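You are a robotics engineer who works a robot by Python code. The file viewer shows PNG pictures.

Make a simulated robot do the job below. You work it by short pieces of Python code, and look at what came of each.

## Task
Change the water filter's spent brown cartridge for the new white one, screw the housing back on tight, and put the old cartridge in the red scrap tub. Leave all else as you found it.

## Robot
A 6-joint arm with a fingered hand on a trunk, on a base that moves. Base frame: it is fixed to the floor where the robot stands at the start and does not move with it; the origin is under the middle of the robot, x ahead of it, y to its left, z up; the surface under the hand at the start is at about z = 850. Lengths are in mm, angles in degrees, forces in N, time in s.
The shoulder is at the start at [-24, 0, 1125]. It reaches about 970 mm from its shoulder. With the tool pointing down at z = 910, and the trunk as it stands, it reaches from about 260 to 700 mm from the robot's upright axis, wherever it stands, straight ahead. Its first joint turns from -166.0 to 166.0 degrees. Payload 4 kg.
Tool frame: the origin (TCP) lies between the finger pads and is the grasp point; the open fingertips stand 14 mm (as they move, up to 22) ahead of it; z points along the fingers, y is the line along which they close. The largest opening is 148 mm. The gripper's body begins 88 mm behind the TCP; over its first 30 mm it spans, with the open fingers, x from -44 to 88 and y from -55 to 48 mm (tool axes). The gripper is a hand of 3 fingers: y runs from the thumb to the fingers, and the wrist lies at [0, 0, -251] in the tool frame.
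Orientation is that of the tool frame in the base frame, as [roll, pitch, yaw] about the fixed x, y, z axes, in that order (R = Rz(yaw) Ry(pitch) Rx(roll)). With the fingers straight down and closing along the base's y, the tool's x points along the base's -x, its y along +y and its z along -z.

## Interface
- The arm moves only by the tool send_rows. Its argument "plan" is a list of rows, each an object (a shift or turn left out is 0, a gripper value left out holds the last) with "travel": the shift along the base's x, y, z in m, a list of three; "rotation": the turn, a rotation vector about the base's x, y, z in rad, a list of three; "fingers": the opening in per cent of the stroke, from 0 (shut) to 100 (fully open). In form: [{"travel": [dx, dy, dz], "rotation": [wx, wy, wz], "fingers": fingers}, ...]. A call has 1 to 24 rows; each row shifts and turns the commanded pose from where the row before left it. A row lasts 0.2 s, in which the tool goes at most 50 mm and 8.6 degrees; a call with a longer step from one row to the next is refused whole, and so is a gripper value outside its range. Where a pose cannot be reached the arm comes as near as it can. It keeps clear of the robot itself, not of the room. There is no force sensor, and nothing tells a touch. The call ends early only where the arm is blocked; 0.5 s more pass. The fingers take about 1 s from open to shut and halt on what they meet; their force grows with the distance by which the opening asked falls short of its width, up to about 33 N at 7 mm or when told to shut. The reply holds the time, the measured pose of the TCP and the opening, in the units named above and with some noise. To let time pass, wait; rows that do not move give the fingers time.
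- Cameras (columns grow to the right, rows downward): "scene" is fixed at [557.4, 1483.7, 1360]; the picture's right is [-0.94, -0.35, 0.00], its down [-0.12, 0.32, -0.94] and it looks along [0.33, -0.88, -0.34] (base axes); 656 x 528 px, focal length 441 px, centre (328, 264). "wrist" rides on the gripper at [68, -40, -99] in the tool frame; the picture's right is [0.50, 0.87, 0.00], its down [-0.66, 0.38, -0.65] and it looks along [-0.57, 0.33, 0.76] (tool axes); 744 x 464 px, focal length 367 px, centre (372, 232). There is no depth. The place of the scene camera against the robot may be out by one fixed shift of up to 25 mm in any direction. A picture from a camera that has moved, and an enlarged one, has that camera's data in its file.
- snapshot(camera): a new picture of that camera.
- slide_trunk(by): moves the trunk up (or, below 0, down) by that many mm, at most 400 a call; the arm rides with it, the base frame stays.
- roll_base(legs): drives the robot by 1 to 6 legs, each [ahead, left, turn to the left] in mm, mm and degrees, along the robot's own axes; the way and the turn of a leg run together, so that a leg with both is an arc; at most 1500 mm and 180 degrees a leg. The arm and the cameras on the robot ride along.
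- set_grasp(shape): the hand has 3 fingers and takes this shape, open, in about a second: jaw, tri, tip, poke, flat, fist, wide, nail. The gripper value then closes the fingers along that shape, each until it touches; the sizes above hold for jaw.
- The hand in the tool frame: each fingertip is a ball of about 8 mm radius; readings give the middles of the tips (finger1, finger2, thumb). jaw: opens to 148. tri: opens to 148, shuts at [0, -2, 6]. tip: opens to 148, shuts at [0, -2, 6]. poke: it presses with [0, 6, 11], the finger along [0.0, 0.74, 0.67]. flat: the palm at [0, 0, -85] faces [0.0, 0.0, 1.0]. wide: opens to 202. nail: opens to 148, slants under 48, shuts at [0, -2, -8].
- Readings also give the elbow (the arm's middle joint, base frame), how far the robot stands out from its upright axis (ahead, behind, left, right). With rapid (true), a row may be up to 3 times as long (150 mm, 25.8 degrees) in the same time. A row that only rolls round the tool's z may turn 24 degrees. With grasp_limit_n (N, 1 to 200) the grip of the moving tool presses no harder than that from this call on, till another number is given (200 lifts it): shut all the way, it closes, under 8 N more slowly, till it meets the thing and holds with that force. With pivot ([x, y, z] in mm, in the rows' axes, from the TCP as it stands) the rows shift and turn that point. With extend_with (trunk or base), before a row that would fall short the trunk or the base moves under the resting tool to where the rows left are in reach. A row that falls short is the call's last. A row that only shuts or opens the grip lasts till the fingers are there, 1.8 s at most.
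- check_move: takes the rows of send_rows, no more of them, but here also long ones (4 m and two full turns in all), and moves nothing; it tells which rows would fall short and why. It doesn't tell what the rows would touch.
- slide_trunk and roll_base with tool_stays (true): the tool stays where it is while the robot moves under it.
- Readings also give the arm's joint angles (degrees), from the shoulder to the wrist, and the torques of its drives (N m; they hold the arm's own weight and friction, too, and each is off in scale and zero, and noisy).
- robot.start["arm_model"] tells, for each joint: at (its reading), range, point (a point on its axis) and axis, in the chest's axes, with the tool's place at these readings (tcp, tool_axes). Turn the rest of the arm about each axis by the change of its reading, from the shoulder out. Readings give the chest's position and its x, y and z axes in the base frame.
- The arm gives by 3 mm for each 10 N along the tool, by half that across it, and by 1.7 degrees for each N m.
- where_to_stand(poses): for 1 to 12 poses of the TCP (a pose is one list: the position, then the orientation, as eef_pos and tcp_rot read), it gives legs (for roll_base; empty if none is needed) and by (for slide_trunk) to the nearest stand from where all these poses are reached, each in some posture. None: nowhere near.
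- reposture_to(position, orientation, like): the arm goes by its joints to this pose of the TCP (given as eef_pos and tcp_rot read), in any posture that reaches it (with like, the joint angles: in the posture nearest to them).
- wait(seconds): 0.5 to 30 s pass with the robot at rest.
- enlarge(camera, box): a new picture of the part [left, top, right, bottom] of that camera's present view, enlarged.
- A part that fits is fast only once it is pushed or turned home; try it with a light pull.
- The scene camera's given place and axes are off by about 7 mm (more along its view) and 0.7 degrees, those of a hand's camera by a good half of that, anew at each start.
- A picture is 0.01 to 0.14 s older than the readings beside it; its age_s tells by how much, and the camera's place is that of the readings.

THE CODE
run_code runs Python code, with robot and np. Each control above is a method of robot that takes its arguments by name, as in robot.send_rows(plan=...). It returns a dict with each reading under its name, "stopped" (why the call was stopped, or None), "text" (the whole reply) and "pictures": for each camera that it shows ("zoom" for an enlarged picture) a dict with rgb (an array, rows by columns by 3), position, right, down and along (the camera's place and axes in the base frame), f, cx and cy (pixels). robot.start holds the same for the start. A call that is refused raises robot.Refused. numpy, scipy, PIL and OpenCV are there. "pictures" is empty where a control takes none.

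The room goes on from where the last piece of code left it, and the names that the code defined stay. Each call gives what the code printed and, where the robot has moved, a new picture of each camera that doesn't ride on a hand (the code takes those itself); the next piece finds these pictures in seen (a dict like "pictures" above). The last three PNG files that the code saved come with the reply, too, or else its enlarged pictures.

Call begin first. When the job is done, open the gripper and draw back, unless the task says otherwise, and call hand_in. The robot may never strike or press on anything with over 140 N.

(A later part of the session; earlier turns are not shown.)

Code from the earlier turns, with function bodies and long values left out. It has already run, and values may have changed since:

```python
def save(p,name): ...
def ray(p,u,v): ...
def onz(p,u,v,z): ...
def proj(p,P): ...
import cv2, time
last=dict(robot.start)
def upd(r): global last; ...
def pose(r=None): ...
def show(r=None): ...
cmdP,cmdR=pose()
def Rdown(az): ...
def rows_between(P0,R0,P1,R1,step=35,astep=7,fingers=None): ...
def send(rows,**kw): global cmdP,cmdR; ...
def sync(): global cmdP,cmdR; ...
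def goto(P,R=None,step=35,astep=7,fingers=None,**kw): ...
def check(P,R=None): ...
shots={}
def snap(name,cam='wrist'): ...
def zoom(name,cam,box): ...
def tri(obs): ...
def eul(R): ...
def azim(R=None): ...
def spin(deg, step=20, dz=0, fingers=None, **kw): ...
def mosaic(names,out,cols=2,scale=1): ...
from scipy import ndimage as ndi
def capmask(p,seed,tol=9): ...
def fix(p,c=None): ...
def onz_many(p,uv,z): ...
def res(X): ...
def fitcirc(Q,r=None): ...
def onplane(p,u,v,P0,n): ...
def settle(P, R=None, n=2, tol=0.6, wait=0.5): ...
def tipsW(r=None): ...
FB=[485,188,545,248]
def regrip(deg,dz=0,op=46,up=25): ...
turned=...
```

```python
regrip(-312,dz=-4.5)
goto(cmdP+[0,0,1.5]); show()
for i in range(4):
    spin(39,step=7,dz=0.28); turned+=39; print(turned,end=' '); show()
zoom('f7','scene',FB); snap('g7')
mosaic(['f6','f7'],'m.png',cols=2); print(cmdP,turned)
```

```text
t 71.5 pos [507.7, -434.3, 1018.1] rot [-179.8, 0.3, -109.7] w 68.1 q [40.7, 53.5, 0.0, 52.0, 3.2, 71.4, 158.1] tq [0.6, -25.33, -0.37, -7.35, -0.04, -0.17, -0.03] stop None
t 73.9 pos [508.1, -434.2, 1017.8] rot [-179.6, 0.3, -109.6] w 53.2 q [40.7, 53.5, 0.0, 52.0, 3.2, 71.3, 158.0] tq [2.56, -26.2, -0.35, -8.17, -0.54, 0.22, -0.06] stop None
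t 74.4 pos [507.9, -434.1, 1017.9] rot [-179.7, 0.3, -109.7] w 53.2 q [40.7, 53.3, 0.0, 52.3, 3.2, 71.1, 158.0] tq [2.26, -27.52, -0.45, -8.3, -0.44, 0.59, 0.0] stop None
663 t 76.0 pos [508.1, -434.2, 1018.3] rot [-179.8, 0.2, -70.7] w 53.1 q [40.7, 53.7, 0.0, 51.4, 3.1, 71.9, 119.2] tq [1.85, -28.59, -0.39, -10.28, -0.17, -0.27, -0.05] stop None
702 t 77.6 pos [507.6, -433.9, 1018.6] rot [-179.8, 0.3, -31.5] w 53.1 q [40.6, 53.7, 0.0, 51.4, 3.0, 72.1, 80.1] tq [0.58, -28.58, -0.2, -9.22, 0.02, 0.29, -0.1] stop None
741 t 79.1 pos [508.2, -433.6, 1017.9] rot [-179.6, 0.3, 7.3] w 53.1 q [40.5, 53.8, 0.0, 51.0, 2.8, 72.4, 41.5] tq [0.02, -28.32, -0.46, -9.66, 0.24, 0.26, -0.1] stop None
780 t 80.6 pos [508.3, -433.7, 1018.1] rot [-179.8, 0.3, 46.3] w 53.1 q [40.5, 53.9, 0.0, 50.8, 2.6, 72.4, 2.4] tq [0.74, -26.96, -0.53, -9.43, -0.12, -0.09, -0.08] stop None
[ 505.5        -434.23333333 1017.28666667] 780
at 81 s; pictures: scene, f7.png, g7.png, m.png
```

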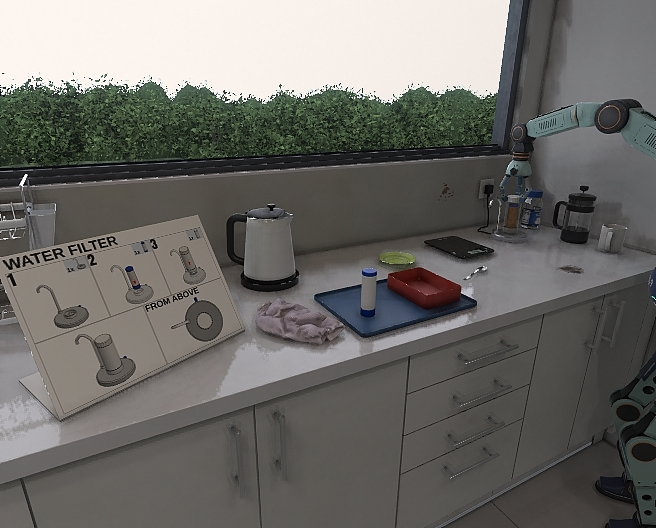

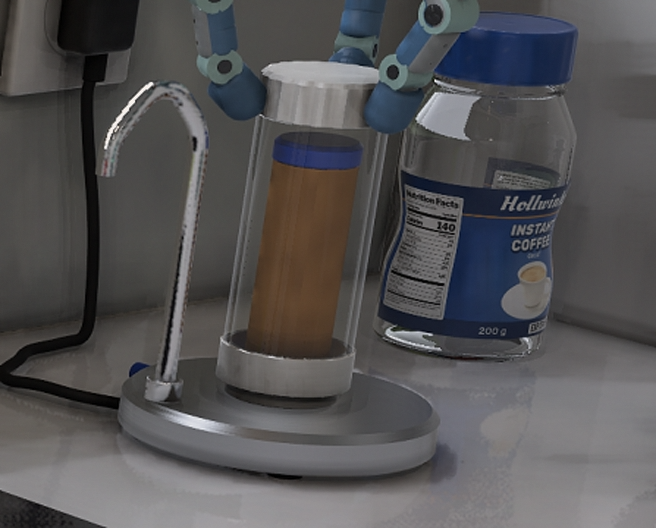

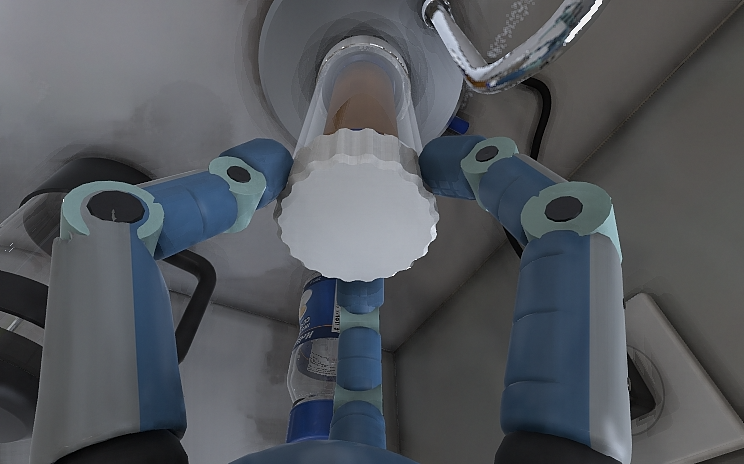

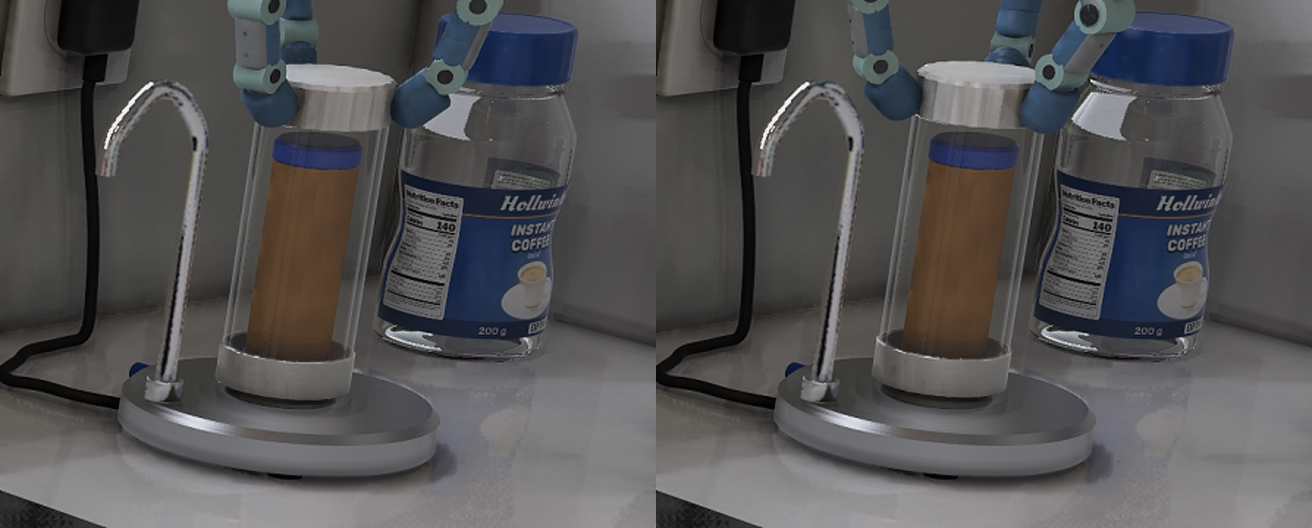

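```python
goto(cmdP+[0,0,1.5]); send([{},{}]); show()
for i in range(4):
    spin(39,step=7,dz=0.25); turned+=39; print(turned,end=' '); show()
    if last['joint torques'][3]>-8.6: break
zoom('f8','scene',FB); snap('g8')
mosaic(['f7','f8'],'m.png',cols=2); print(cmdP,turned)
```

```text
t 81.4 pos [508.1, -433.7, 1018.3] rot [-179.8, 0.3, 46.2] w 53.2 q [40.5, 53.7, 0.0, 51.3, 2.6, 72.2, 2.4] tq [1.81, -28.88, -0.7, -9.04, -0.21, 0.65, -0.11] stop None
819 t 83.0 pos [508.5, -433.9, 1017.9] rot [-179.7, -0.1, 85.3] w 53.2 q [40.5, 53.7, 0.0, 51.0, 2.6, 72.3, -36.7] tq [2.09, -30.33, -0.38, -11.06, -0.3, -0.18, -0.07] stop None
858 t 84.4 pos [508.4, -433.8, 1018.1] rot [-179.8, 0.0, 124.0] w 53.2 q [40.5, 53.5, 0.0, 51.5, 2.6, 71.9, -75.3] tq [2.66, -28.17, -0.54, -10.0, -0.8, -0.01, -0.01] stop None
897 t 86.0 pos [509.4, -433.4, 1018.3] rot [-179.8, 0.1, 163.3] w 53.0 q [40.5, 53.3, 0.0, 51.9, 2.6, 71.5, -114.6] tq [3.1, -29.45, -0.49, -9.41, -0.62, -0.25, -0.1] stop None
936 t 88.2 pos [509.0, -433.1, 1021.1] rot [-179.7, 0.0, -157.8] w 53.7 q [40.5, 53.2, 0.0, 51.8, 2.7, 71.6, -153.5] tq [0.88, -24.8, -0.16, -7.48, -0.03, -0.02, -0.01] stop None
[ 505.5        -434.23333333 1019.78666667] 936
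at 88 s; pictures: scene, f8.png, g8.png, m.png
```

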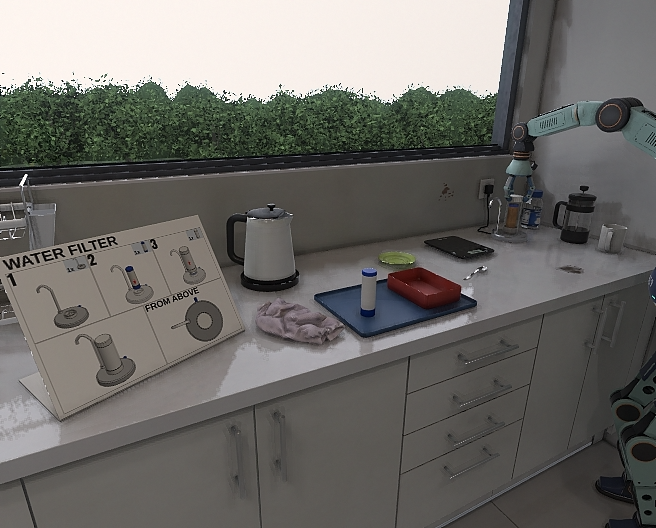

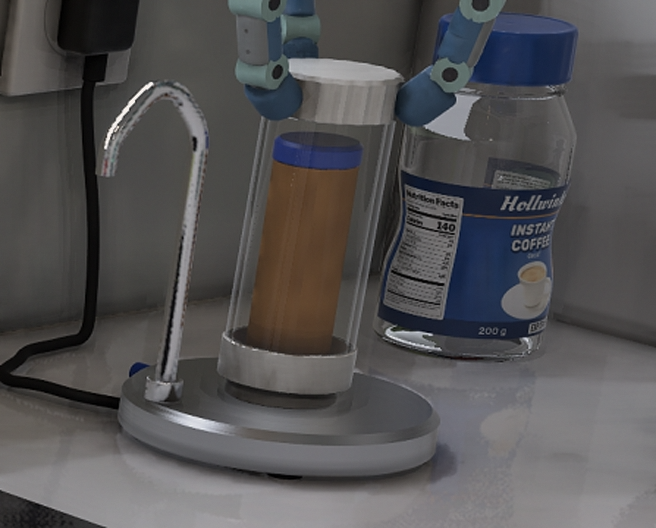

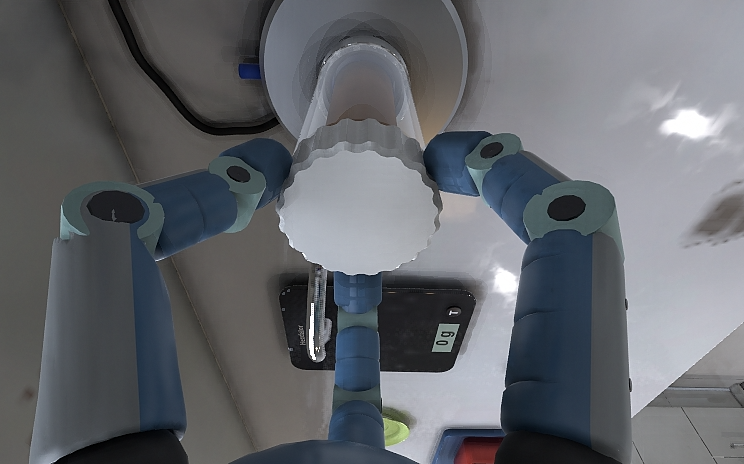

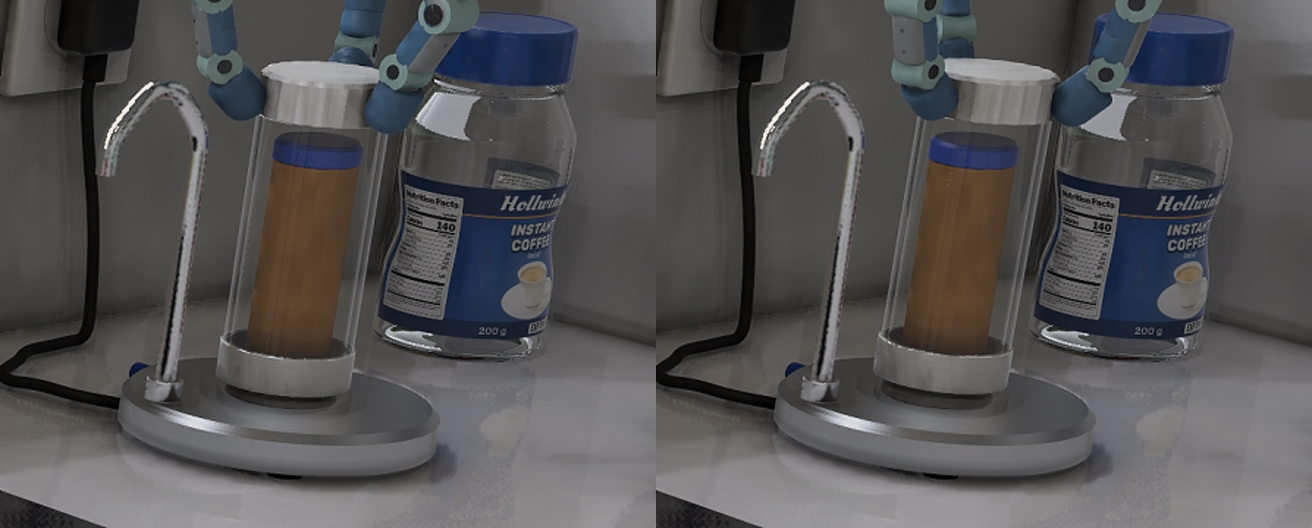

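```python
goto(cmdP+[0,0,5],step=2); show(); print(last['fingertips'])
goto(cmdP+[0,0,8],step=3); show(); print(last['fingertips'])
zoom('f9','scene',FB); snap('g9')
```

```text
t 89.2 pos [509.2, -436.0, 1025.2] rot [-179.8, 0.0, -157.8] w 53.7 q [40.6, 52.9, 0.0, 51.5, 2.8, 72.2, -153.5] tq [0.68, -25.32, -0.35, -8.31, -0.03, -0.07, -0.06] stop None
[[31.9, 16.9, 6.0], [-25.9, 15.9, 3.1], [0.2, -33.2, 4.9]]
t 90.1 pos [509.3, -434.3, 1034.8] rot [-179.7, 0.0, -157.8] w 53.7 q [40.6, 52.6, 0.0, 50.7, 2.7, 73.2, -153.5] tq [1.04, -25.38, -0.42, -8.13, -0.06, 0.0, -0.04] stop None
[[31.9, 16.9, 6.0], [-25.6, 15.2, 4.4], [0.2, -33.2, 4.9]]
at 90 s; pictures: scene, f9.png, g9.png
```

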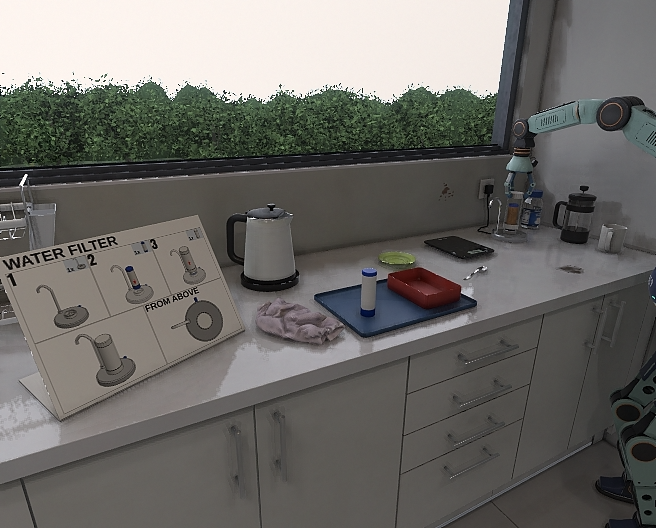

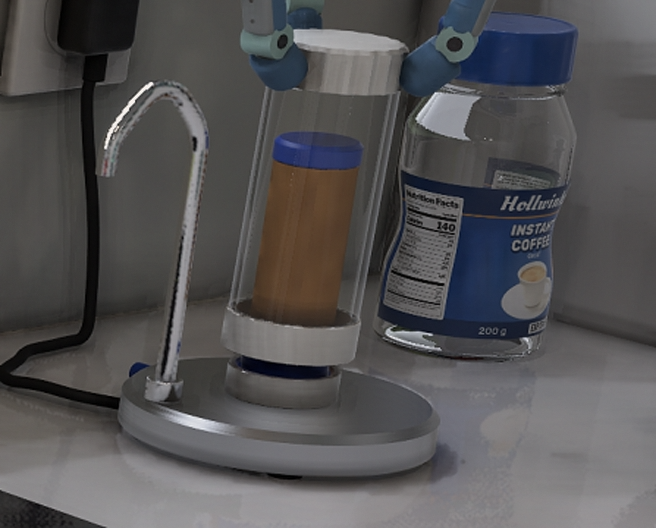

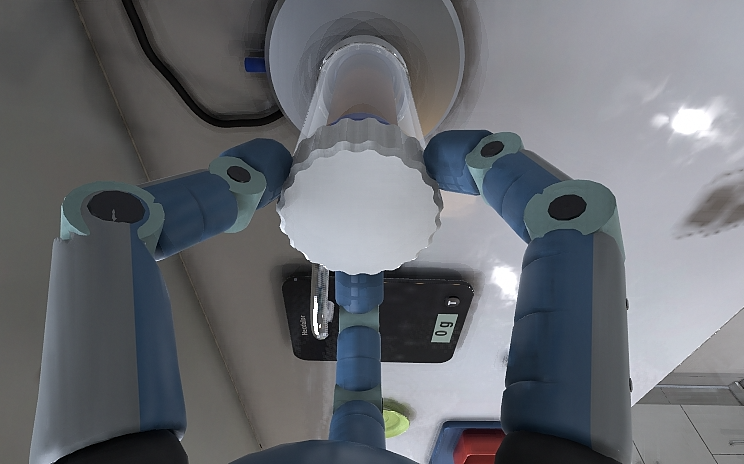

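```python
FB2=[470,150,570,250]
goto(cmdP+[0,0,55],step=6); show(); zoom('f10','scene',FB2)
print(check(cmdP+[0,0,70]))
goto(cmdP+[0,0,40],step=6); show(); zoom('f11','scene',FB2)
goto(cmdP+[0,0,30],step=6); show(); zoom('f12','scene',FB2); snap('g12')
mosaic(['f10','f11','f12'],'m.png',cols=3); print(cmdP,last['fingertips'])
```

```text
t 92.6 pos [508.6, -434.1, 1088.5] rot [-179.7, 0.0, -157.8] w 53.3 q [40.8, 50.9, 0.0, 45.0, 2.7, 80.6, -153.3] tq [1.2, -24.69, -0.57, -8.26, -0.01, 0.01, -0.07] stop None
every row is in reach
fingertips at the last pose, as now bent (base frame): [[474.0, -430.0, 1153.0], [527.0, -410.0, 1155.0], [521.0, -464.0, 1154.0]]
t 94.5 pos [508.4, -434.4, 1127.0] rot [-179.8, 0.0, -157.8] w 53.0 q [41.0, 51.0, 0.0, 38.8, 2.5, 87.0, -153.2] tq [0.32, -25.0, -0.51, -8.31, 0.02, 0.03, -0.01] stop None
t 95.7 pos [507.7, -433.4, 1159.0] rot [-179.7, 0.0, -157.8] w 53.0 q [41.1, 52.3, 0.0, 31.4, 2.5, 93.0, -153.0] tq [0.98, -25.06, -0.37, -8.38, -0.02, 0.0, -0.06] stop None
[ 505.5        -434.23333333 1157.78666667] [[31.9, 16.9, 6.0], [-26.0, 16.3, 5.8], [0.2, -33.2, 4.9]]
at 96 s; pictures: scene, f12.png, g12.png, m.png
```

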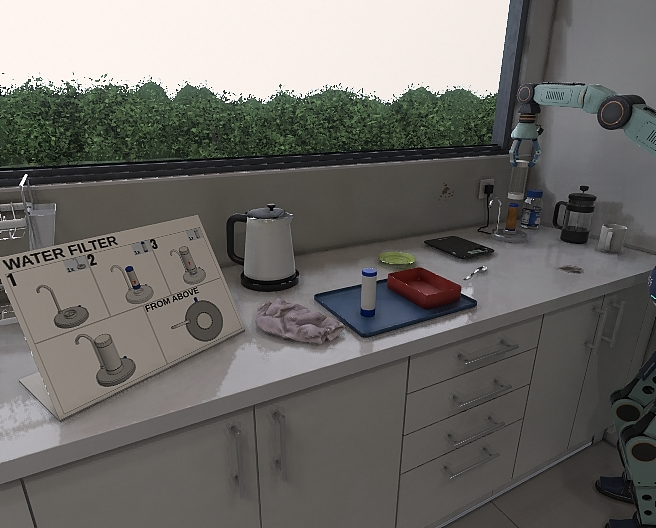

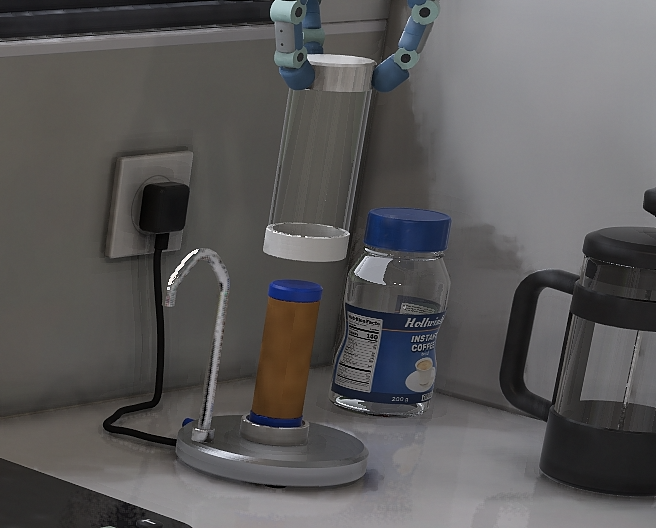

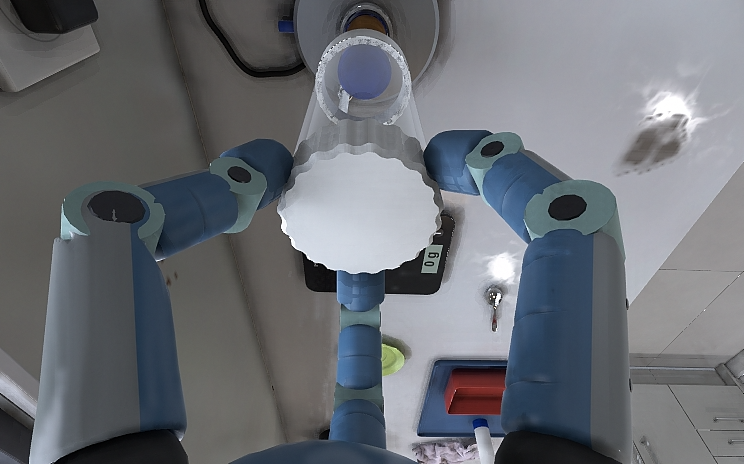

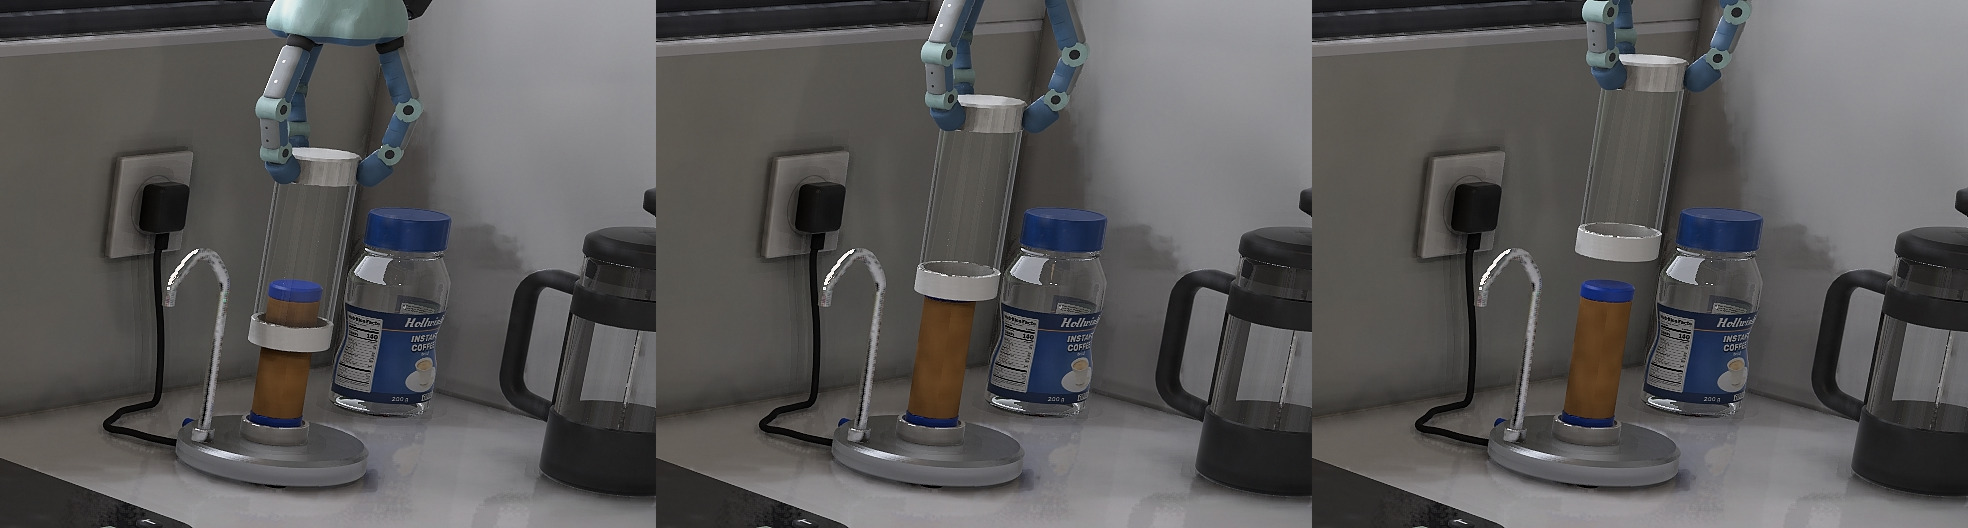

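```python
N=np.array([0.762,-0.648,0]); Sd=np.array([0.648,0.762,0])
HP=470*N+40*Sd; print(HP)
goto([HP[0],HP[1],1158],step=20); show()
goto([HP[0],HP[1],1003],step=15); show()
send([{},{},{}]); show()
HB=[515,180,605,262]
zoom('h0','scene',HB); snap('g13')
```

```text
[ 384.06 -274.08    0.  ]
t 98.4 pos [388.2, -271.7, 1157.7] rot [-179.7, 0.2, -157.8] w 53.4 q [35.7, 14.0, 0.0, 97.0, 2.4, 65.5, -148.8] tq [0.68, -15.13, -0.56, -7.96, 0.05, -0.02, -0.08] stop None
t 101.1 pos [388.1, -274.4, 1003.0] rot [-179.8, 0.1, -157.8] w 53.4 q [35.2, 25.6, 0.0, 107.7, 3.2, 43.3, -149.6] tq [-0.06, -18.3, -0.12, -6.16, -0.08, -0.16, -0.01] stop None
t 102.2 pos [388.0, -274.4, 1003.3] rot [-179.7, 0.1, -157.8] w 53.4 q [35.2, 25.6, 0.0, 107.7, 3.2, 43.3, -149.6] tq [0.46, -17.59, -0.17, -6.13, -0.04, -0.06, -0.03] stop None
at 102 s; pictures: scene, h0.png, g13.png
```

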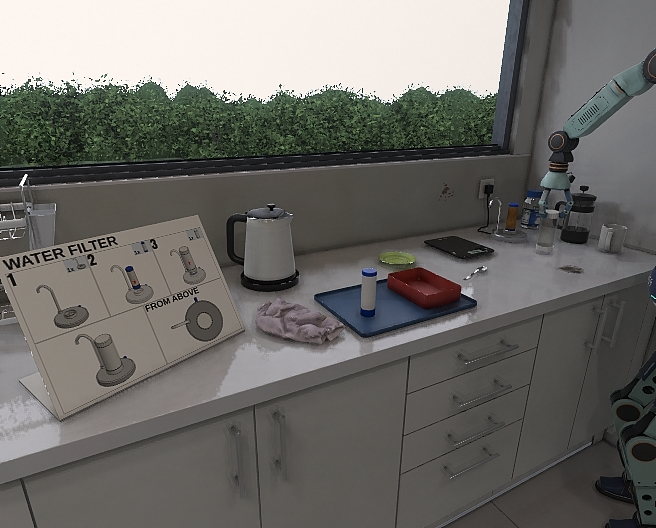

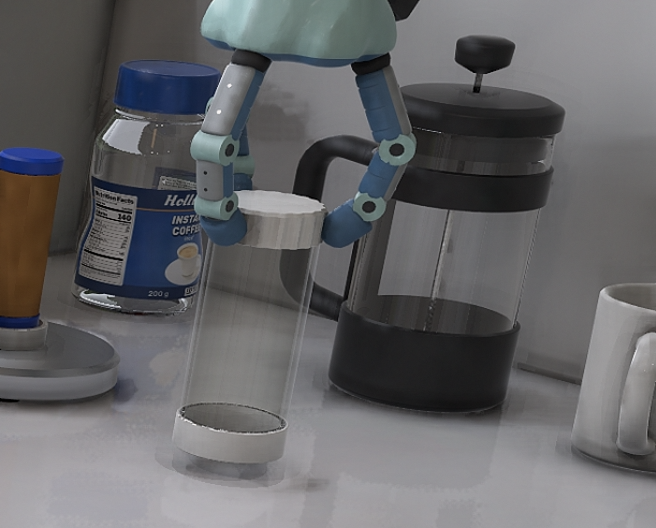

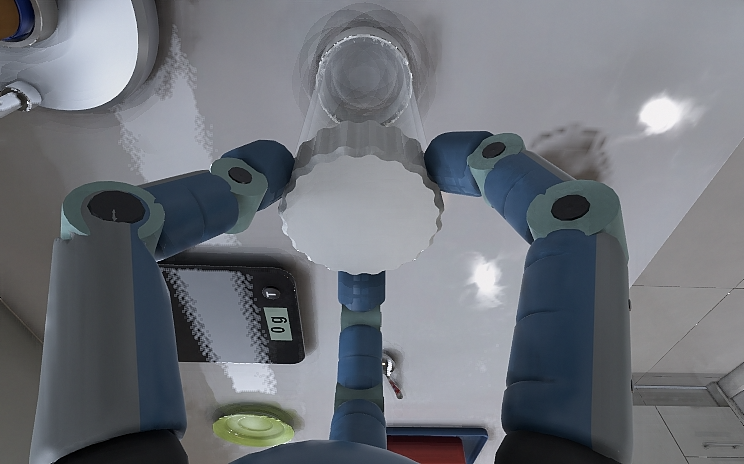

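```python
def lower_until(step=1.5,maxd=20,thr=1.3,j=3,verbose=True):
    base=[]
    for i in range(int(maxd/step)):
        goto(cmdP+[0,0,-step]); send([{}])
        t=np.array(last['joint torques'])
        if verbose: print(round(cmdP[2],1),last['eef_pos'],t,last['width'])
        if len(base)>=1 and t[j]-np.mean(base)>thr: return True
        if len(base)<3: base.append(t[j])
    return False
print(lower_until(maxd=21))
zoom('h1','scene',HB); snap('g14')
```

```text
1001.5 [389.4, -274.7, 1002.2] [  0.16 -17.48  -0.58  -6.25  -0.02  -0.05  -0.05] 53.4
1000.0 [388.5, -272.0, 1000.4] [  0.37 -17.83  -0.42  -6.5   -0.03  -0.07  -0.03] 53.4
998.5 [388.7, -273.3, 998.4] [  0.26 -17.84  -0.29  -6.3   -0.02  -0.09  -0.03] 53.4
997.0 [388.2, -273.4, 997.0] [ 1.100e-01 -1.802e+01 -5.100e-01 -6.410e+00 -1.000e-02 -5.000e-02
 -3.000e-02] 53.3
995.5 [387.4, -273.7, 996.0] [  0.22 -17.64  -0.43  -6.19  -0.06  -0.04  -0.06] 53.3
994.0 [387.6, -275.0, 994.0] [ 3.000e-02 -1.777e+01 -1.900e-01 -6.200e+00  1.000e-02 -8.000e-02
 -5.000e-02] 53.3
992.5 [388.3, -273.4, 993.3] [  0.29 -17.98  -0.51  -6.13  -0.03  -0.1   -0.04] 53.3
991.0 [388.1, -272.8, 991.2] [  0.57 -17.74  -0.47  -6.26  -0.02  -0.08  -0.05] 53.4
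989.5 [387.4, -274.0, 990.9] [  0.09 -16.35  -0.39  -5.08   0.03  -0.04  -0.04] 53.4
988.0 [387.2, -274.5, 990.6] [-1.800e-01 -1.508e+01 -5.800e-01 -4.440e+00  1.400e-01 -1.000e-02
 -3.000e-02] 53.6
True
at 116 s; pictures: scene, h1.png, g14.png
```

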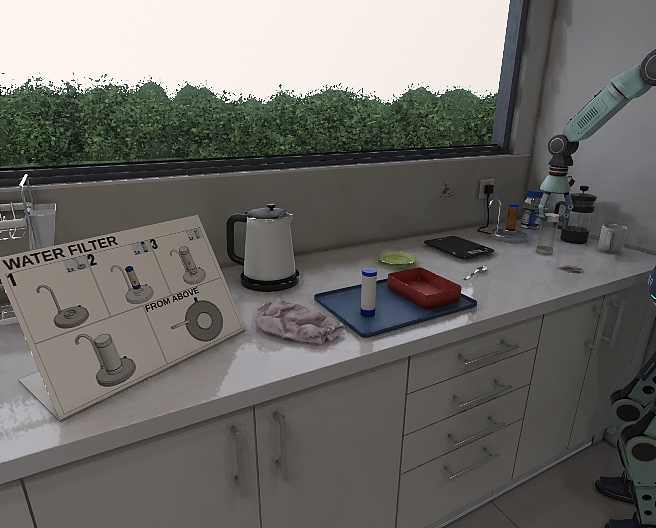

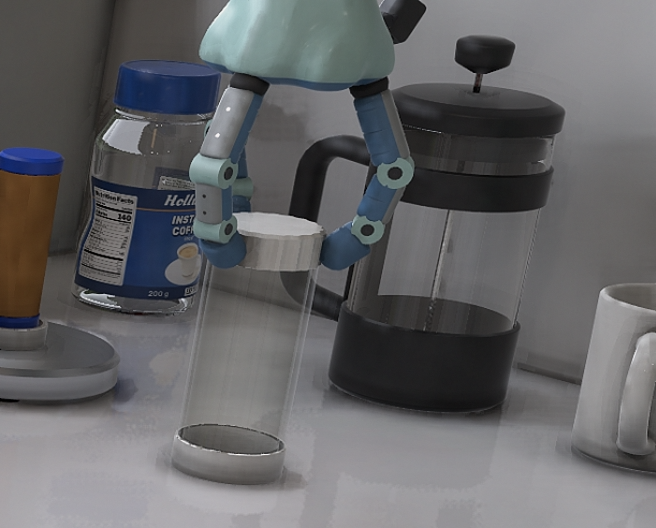

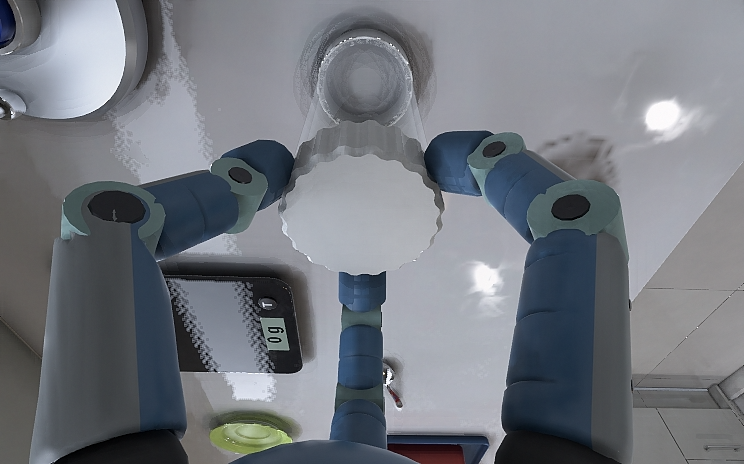

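```python
np.set_printoptions(suppress=True)
goto(cmdP+[0,0,2])
send([{'fingers':33}]); send([{'fingers':38}]); send([{'fingers':44}]); send([{'fingers':52}]); show()
snap('g15')
goto(cmdP+[0,0,75],step=12); show()
zoom('h2','scene',HB); snap('g16')
```

```text
t 119.6 pos [388.6, -273.6, 989.7] rot [-179.7, 0.1, -157.8] w 75.9 q [35.1, 26.8, 0.0, 108.2, 3.3, 41.5, -149.6] tq [0.44, -17.47, -0.66, -5.9, -0.03, -0.07, -0.03] stop None
t 121.4 pos [386.1, -273.7, 1065.0] rot [-179.7, 0.1, -157.8] w 76.5 q [35.7, 19.7, 0.0, 105.0, 2.8, 51.8, -149.5] tq [0.31, -16.13, -0.34, -6.92, -0.06, 0.04, -0.01] stop None
at 121 s; pictures: scene, g15.png, h2.png, g16.png
```

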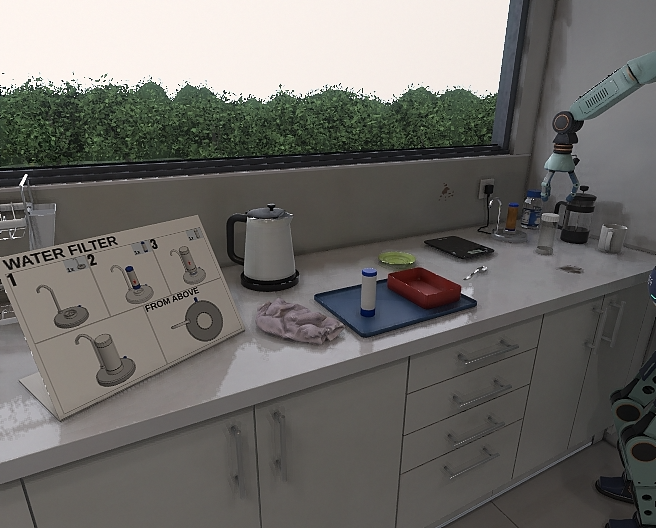

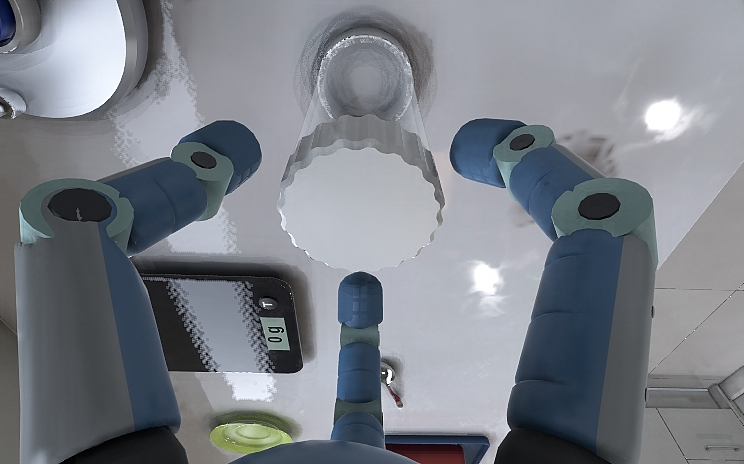

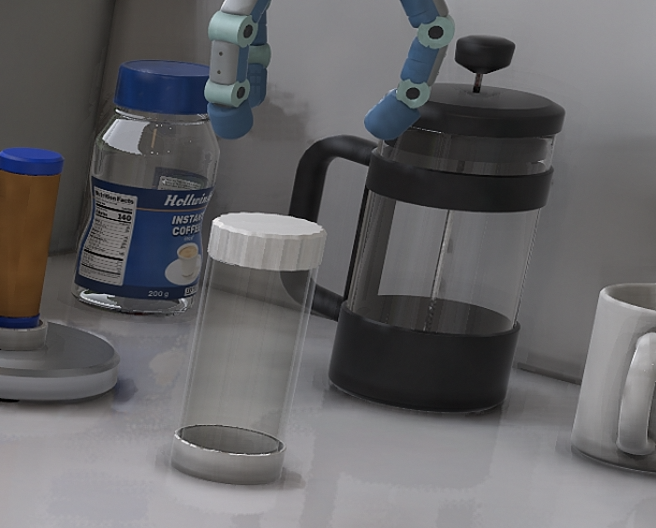

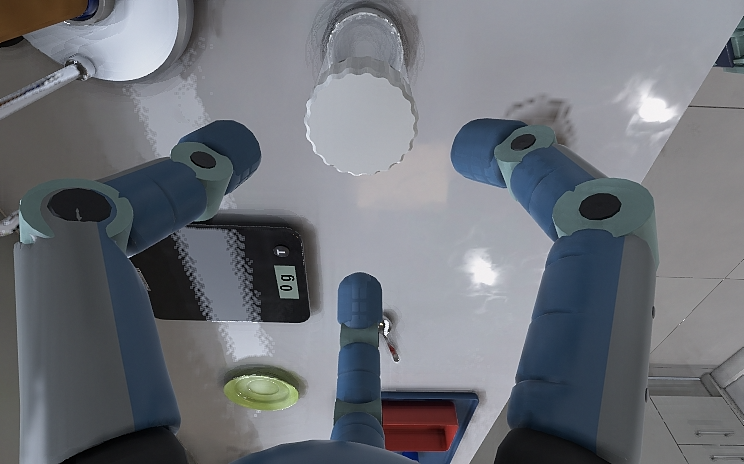

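```python
spin(33-azim())
goto([505.5,-434.2,1060],step=25); show()
snap('k0')
def bluetop(p,seed,tol=14):
    im=cv2.GaussianBlur(p['rgb'].astype(np.float32),(0,0),0.7); u,v=seed
    m=np.median(im[v-5:v+5,u-5:u+5].reshape(-1,3),0)
    M=np.linalg.norm(im-m,axis=2)<tol; M=ndi.binary_opening(M,iterations=2)
    L,_=ndi.label(M); return ndi.binary_fill_holes(L==L[v,u])
def contour(M): return max(cv2.findContours(M.astype(np.uint8),cv2.RETR_EXTERNAL,cv2.CHAIN_APPROX_NONE)[0],key=len)[:,0,:].astype(float)
zoom('k0z','wrist',[260,0,460,200])
```

```text
t 124.8 pos [508.5, -431.9, 1059.6] rot [-179.5, 0.0, 123.5] w 76.5 q [40.5, 51.6, 0.0, 48.9, 2.2, 76.5, -74.3] tq [0.6, -24.87, -0.68, -7.8, -0.06, -0.04, -0.01] stop None
at 125 s; pictures: scene, k0.png, k0z.png
```

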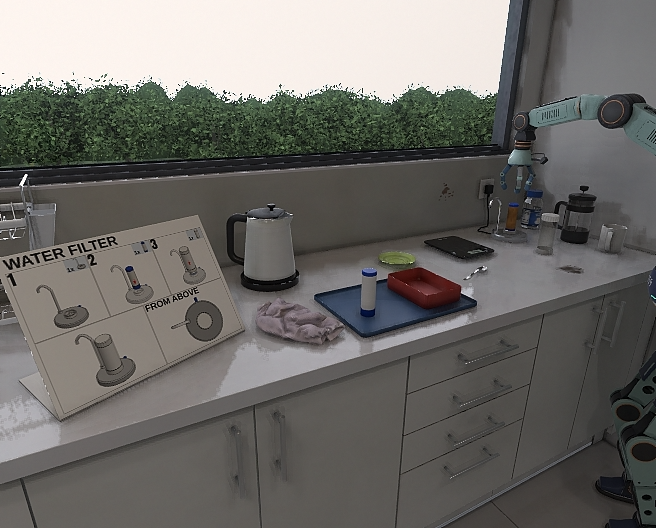

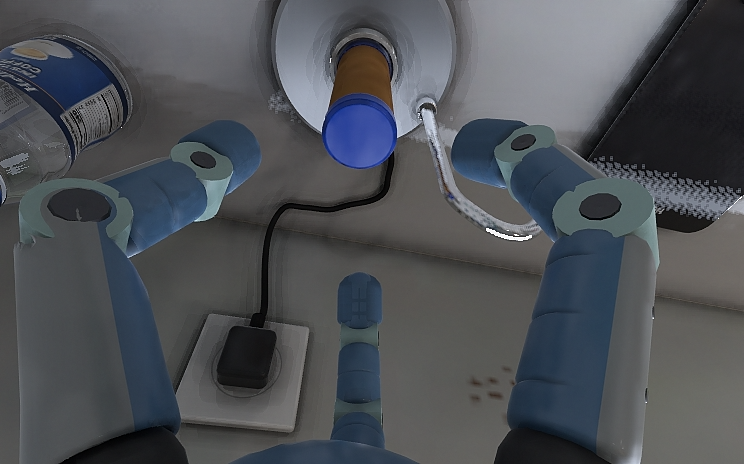

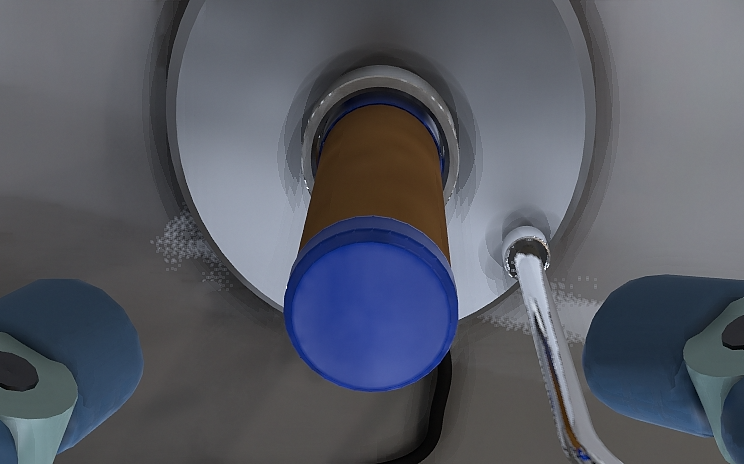

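```python
F=fix(shots['k0z'])
uv=np.array([[291,315],[453,315],[372,242],[372,388]],float)
for z in (993,997,1001): print(z,fitcirc(onz_many(F,uv,z)).round(1))
uv=np.array([[303,160],[459,160],[381,78]],float)
send([{'fingers':42}])
print(settle([509,-433.8,1060])); show(); print(cmdP)
goto(cmdP+[0,0,-74],step=12); show()
print(settle([509,-433.8,986])); show(); print(cmdP)
snap('k1'); zoom('f13','scene',FB)
```

```text
993 [ 508.3 -433.8   17.2]
997 [ 506.6 -432.8   16.8]
1001 [ 504.8 -431.8   16.4]
[-0.36666667  1.46666667 -1.4       ]
t 129.0 pos [508.7, -434.7, 1058.8] rot [-179.6, 0.3, 123.4] w 62.5 q [40.6, 51.9, 0.0, 48.5, 2.2, 76.5, -74.4] tq [0.64, -24.21, -0.58, -7.5, -0.07, -0.08, -0.05] stop None
[ 505.73333333 -434.73333333 1059.        ]
t 130.8 pos [508.4, -433.6, 984.3] rot [-179.6, 0.2, 123.4] w 62.5 q [40.3, 55.5, 0.0, 54.0, 2.3, 67.5, -74.4] tq [0.77, -25.77, -0.54, -7.2, -0.01, -0.11, -0.02] stop None
[-0.4        -0.3        -1.13333333]
t 133.8 pos [509.9, -434.5, 984.3] rot [-179.6, 0.2, 123.4] w 62.5 q [40.3, 55.6, 0.0, 53.7, 2.3, 67.6, -74.5] tq [0.69, -25.4, -0.34, -7.8, 0.0, -0.05, -0.04] stop None
[ 505.93333333 -435.23333333  985.3       ]
at 134 s; pictures: scene, k1.png, f13.png
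```

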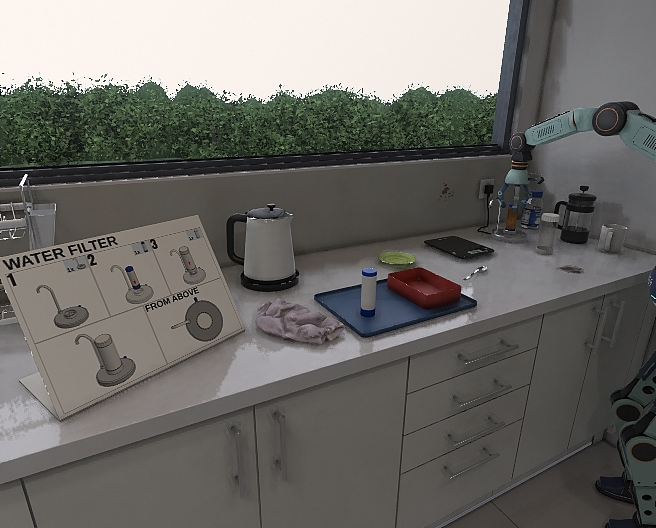

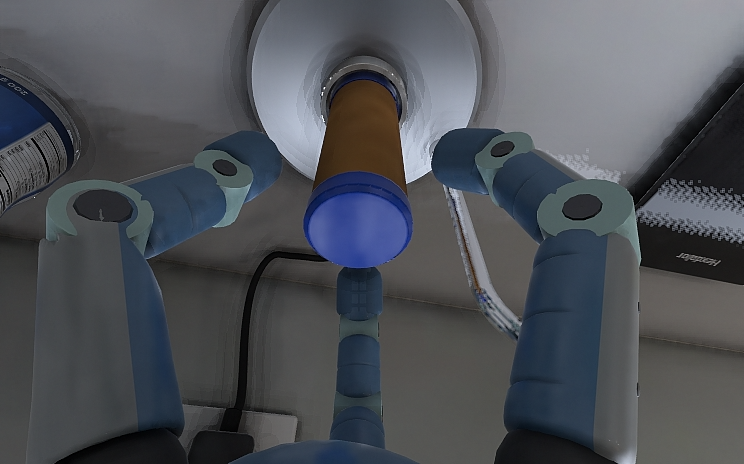

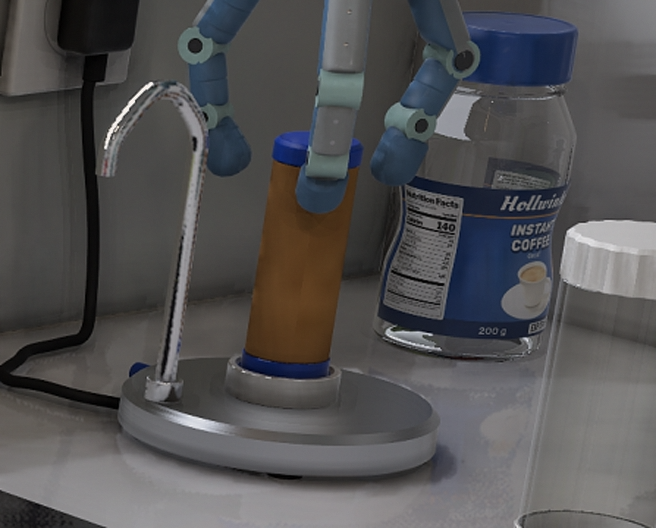

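```python
send([{'fingers':0}],grasp_limit_n=25); send([{},{},{}]); show(); print(last['fingertips'])
snap('k2')
for i in range(8):
    goto(cmdP+[0,0,1.5]); send([{}]); print(round(cmdP[2],1),last['eef_pos'],last['joint torques'],last['width'])
snap('k3'); zoom('f14','scene',FB)
```

```text
t 136.3 pos [510.0, -434.6, 984.0] rot [-179.6, 0.3, 123.4] w 32.7 q [40.3, 55.6, 0.0, 53.7, 2.2, 67.6, -74.5] tq [0.73, -26.08, -0.56, -8.0, -0.03, -0.01, -0.03] stop None
[[22.0, 12.9, 4.7], [-20.5, 12.2, 5.1], [-0.6, -18.7, 4.3]]
986.8 [509.3, -435.1, 984.8] [0.8, -25.59, -0.63, -8.05, 0.01, 0.03, -0.06] 32.7
988.3 [509.1, -434.9, 987.9] [0.89, -26.24, -0.41, -8.06, 0.07, 0.0, -0.08] 32.5
989.8 [510.2, -434.9, 989.7] [0.72, -25.91, -0.51, -7.88, 0.0, 0.0, -0.04] 32.5
991.3 [510.7, -434.6, 990.6] [0.49, -25.79, -0.59, -7.94, 0.02, -0.03, -0.01] 32.5
992.8 [510.5, -435.0, 992.5] [1.01, -25.82, -0.76, -8.13, -0.05, -0.03, -0.05] 32.4
994.3 [510.0, -433.9, 994.2] [0.57, -25.88, -0.5, -8.06, 0.01, -0.04, -0.05] 32.4
995.8 [508.7, -433.1, 994.7] [0.65, -25.6, -0.45, -8.29, 0.05, 0.09, -0.05] 32.4
997.3 [509.5, -433.6, 998.8] [0.65, -25.88, -0.4, -8.1, 0.05, 0.0, -0.05] 32.4
at 143 s; pictures: scene, k2.png, k3.png, f14.png
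```

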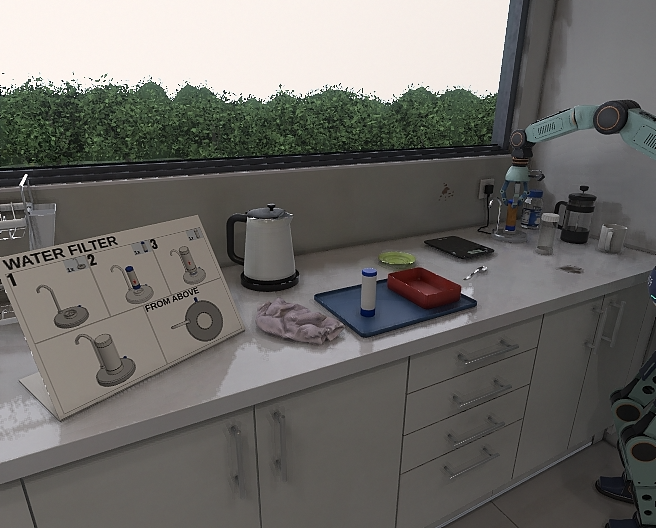

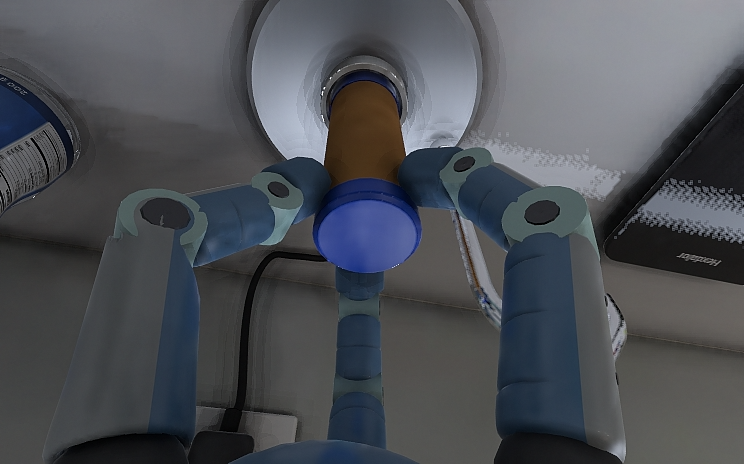

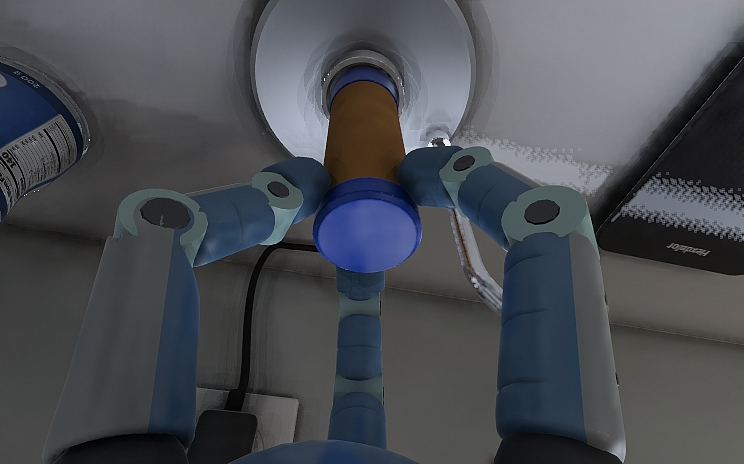

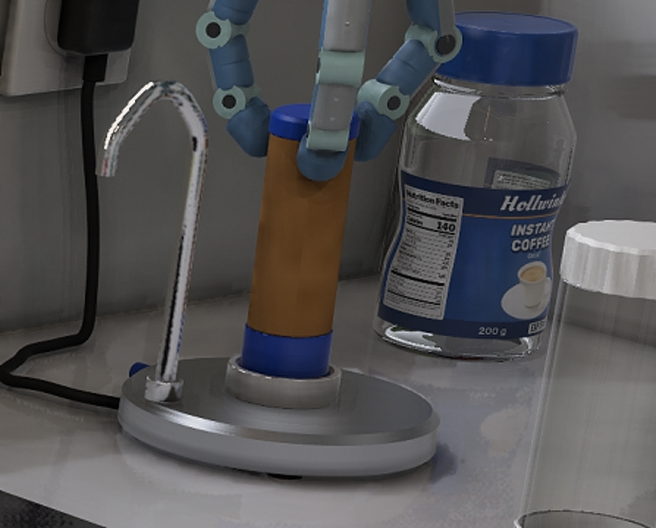

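```python
goto(cmdP+[0,0,25],step=4); show(); zoom('f15','scene',FB)
goto([cmdP[0],cmdP[1],1085],step=15)
OP=390*N+200*Sd; print(OP)
goto([OP[0],OP[1],1085],step=22); show()
goto([OP[0],OP[1],975],step=15); show()
snap('k4'); zoom('o0','scene',[490,195,580,280])
```

```text
t 144.6 pos [509.4, -433.5, 1021.7] rot [-179.6, 0.3, 123.4] w 32.6 q [40.4, 53.3, 0.0, 51.8, 2.2, 71.7, -74.4] tq [0.68, -25.43, -0.54, -8.28, -0.06, 0.05, -0.03] stop None
[ 426.78 -100.32    0.  ]
t 149.7 pos [430.8, -101.0, 1085.3] rot [-179.7, 0.1, 123.4] w 32.6 q [13.2, 13.9, 0.0, 109.4, 0.8, 53.1, -47.0] tq [0.04, -14.7, -0.49, -7.42, 0.06, 0.06, -0.06] stop None
t 151.8 pos [431.0, -100.2, 973.9] rot [-179.7, -0.1, 123.4] w 32.2 q [12.9, 24.7, 0.0, 114.8, 1.2, 36.9, -47.2] tq [-0.53, -17.22, -0.49, -5.38, -0.05, -0.06, -0.02] stop None
at 152 s; pictures: scene, f15.png, k4.png, o0.png
```

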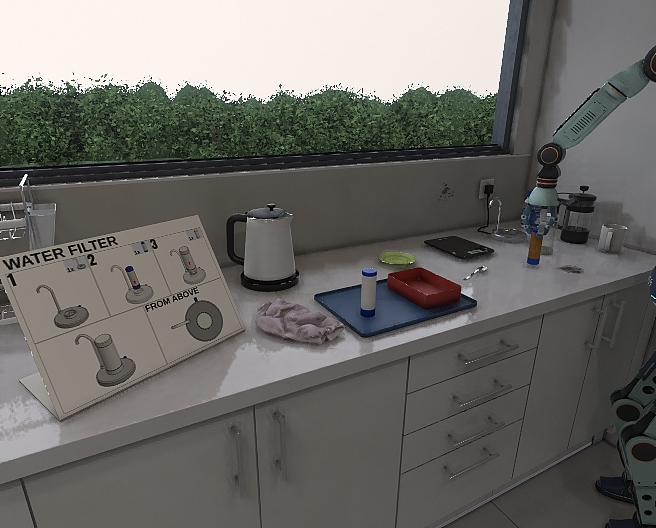

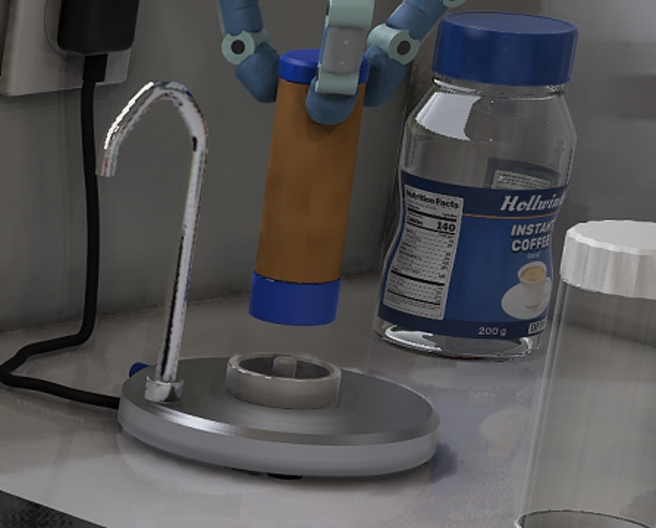

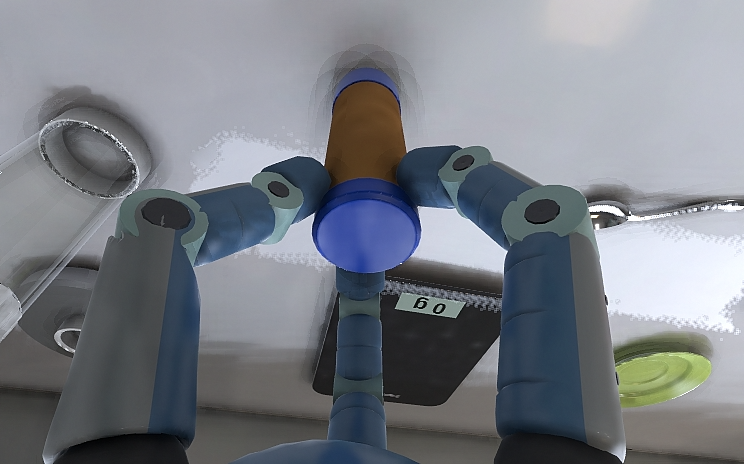

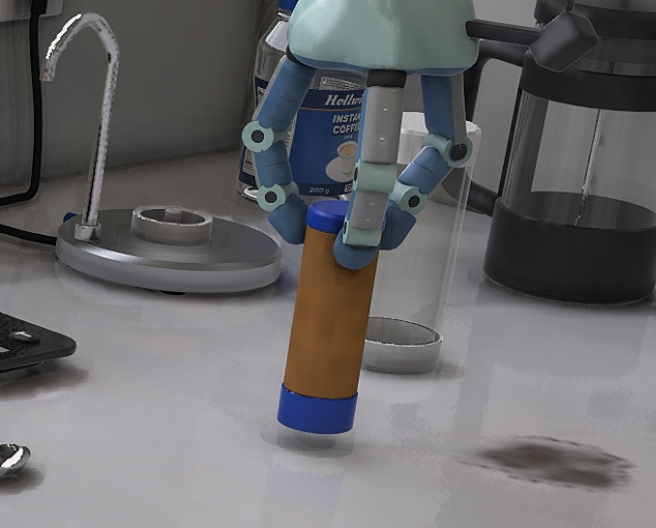

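```python
goto(cmdP+[0,0,-5]); send([{}])
print(lower_until(step=1.2,maxd=16,thr=0.7))
snap('k5'); zoom('o1','scene',[490,195,580,280])
```

```text
968.8 [431.2, -100.6, 969.2] [ -0.16 -17.61  -0.33  -5.55   0.02   0.02  -0.08] 32.2
967.6 [431.7, -99.2, 968.3] [ -0.17 -17.    -0.29  -5.69  -0.01  -0.02  -0.03] 32.2
966.4 [431.2, -100.3, 965.2] [ -0.15 -17.16  -0.34  -5.59   0.01   0.02  -0.02] 32.2
965.2 [431.4, -100.4, 964.4] [  0.12 -17.45  -0.52  -5.55  -0.01  -0.01  -0.03] 32.2
964.0 [431.1, -99.6, 964.8] [ -0.28 -17.65  -0.32  -5.57  -0.04  -0.01  -0.03] 32.2
962.8 [431.6, -99.8, 962.5] [ -0.19 -17.43  -0.33  -5.43   0.    -0.05  -0.07] 32.2
961.6 [430.2, -100.8, 961.5] [ -0.34 -17.05  -0.62  -5.33   0.01  -0.1   -0.08] 32.2
960.4 [430.0, -100.8, 961.2] [ -0.14 -16.14  -0.43  -4.67   0.03  -0.17  -0.09] 32.2
True
at 159 s; pictures: scene, k5.png, o1.png
```

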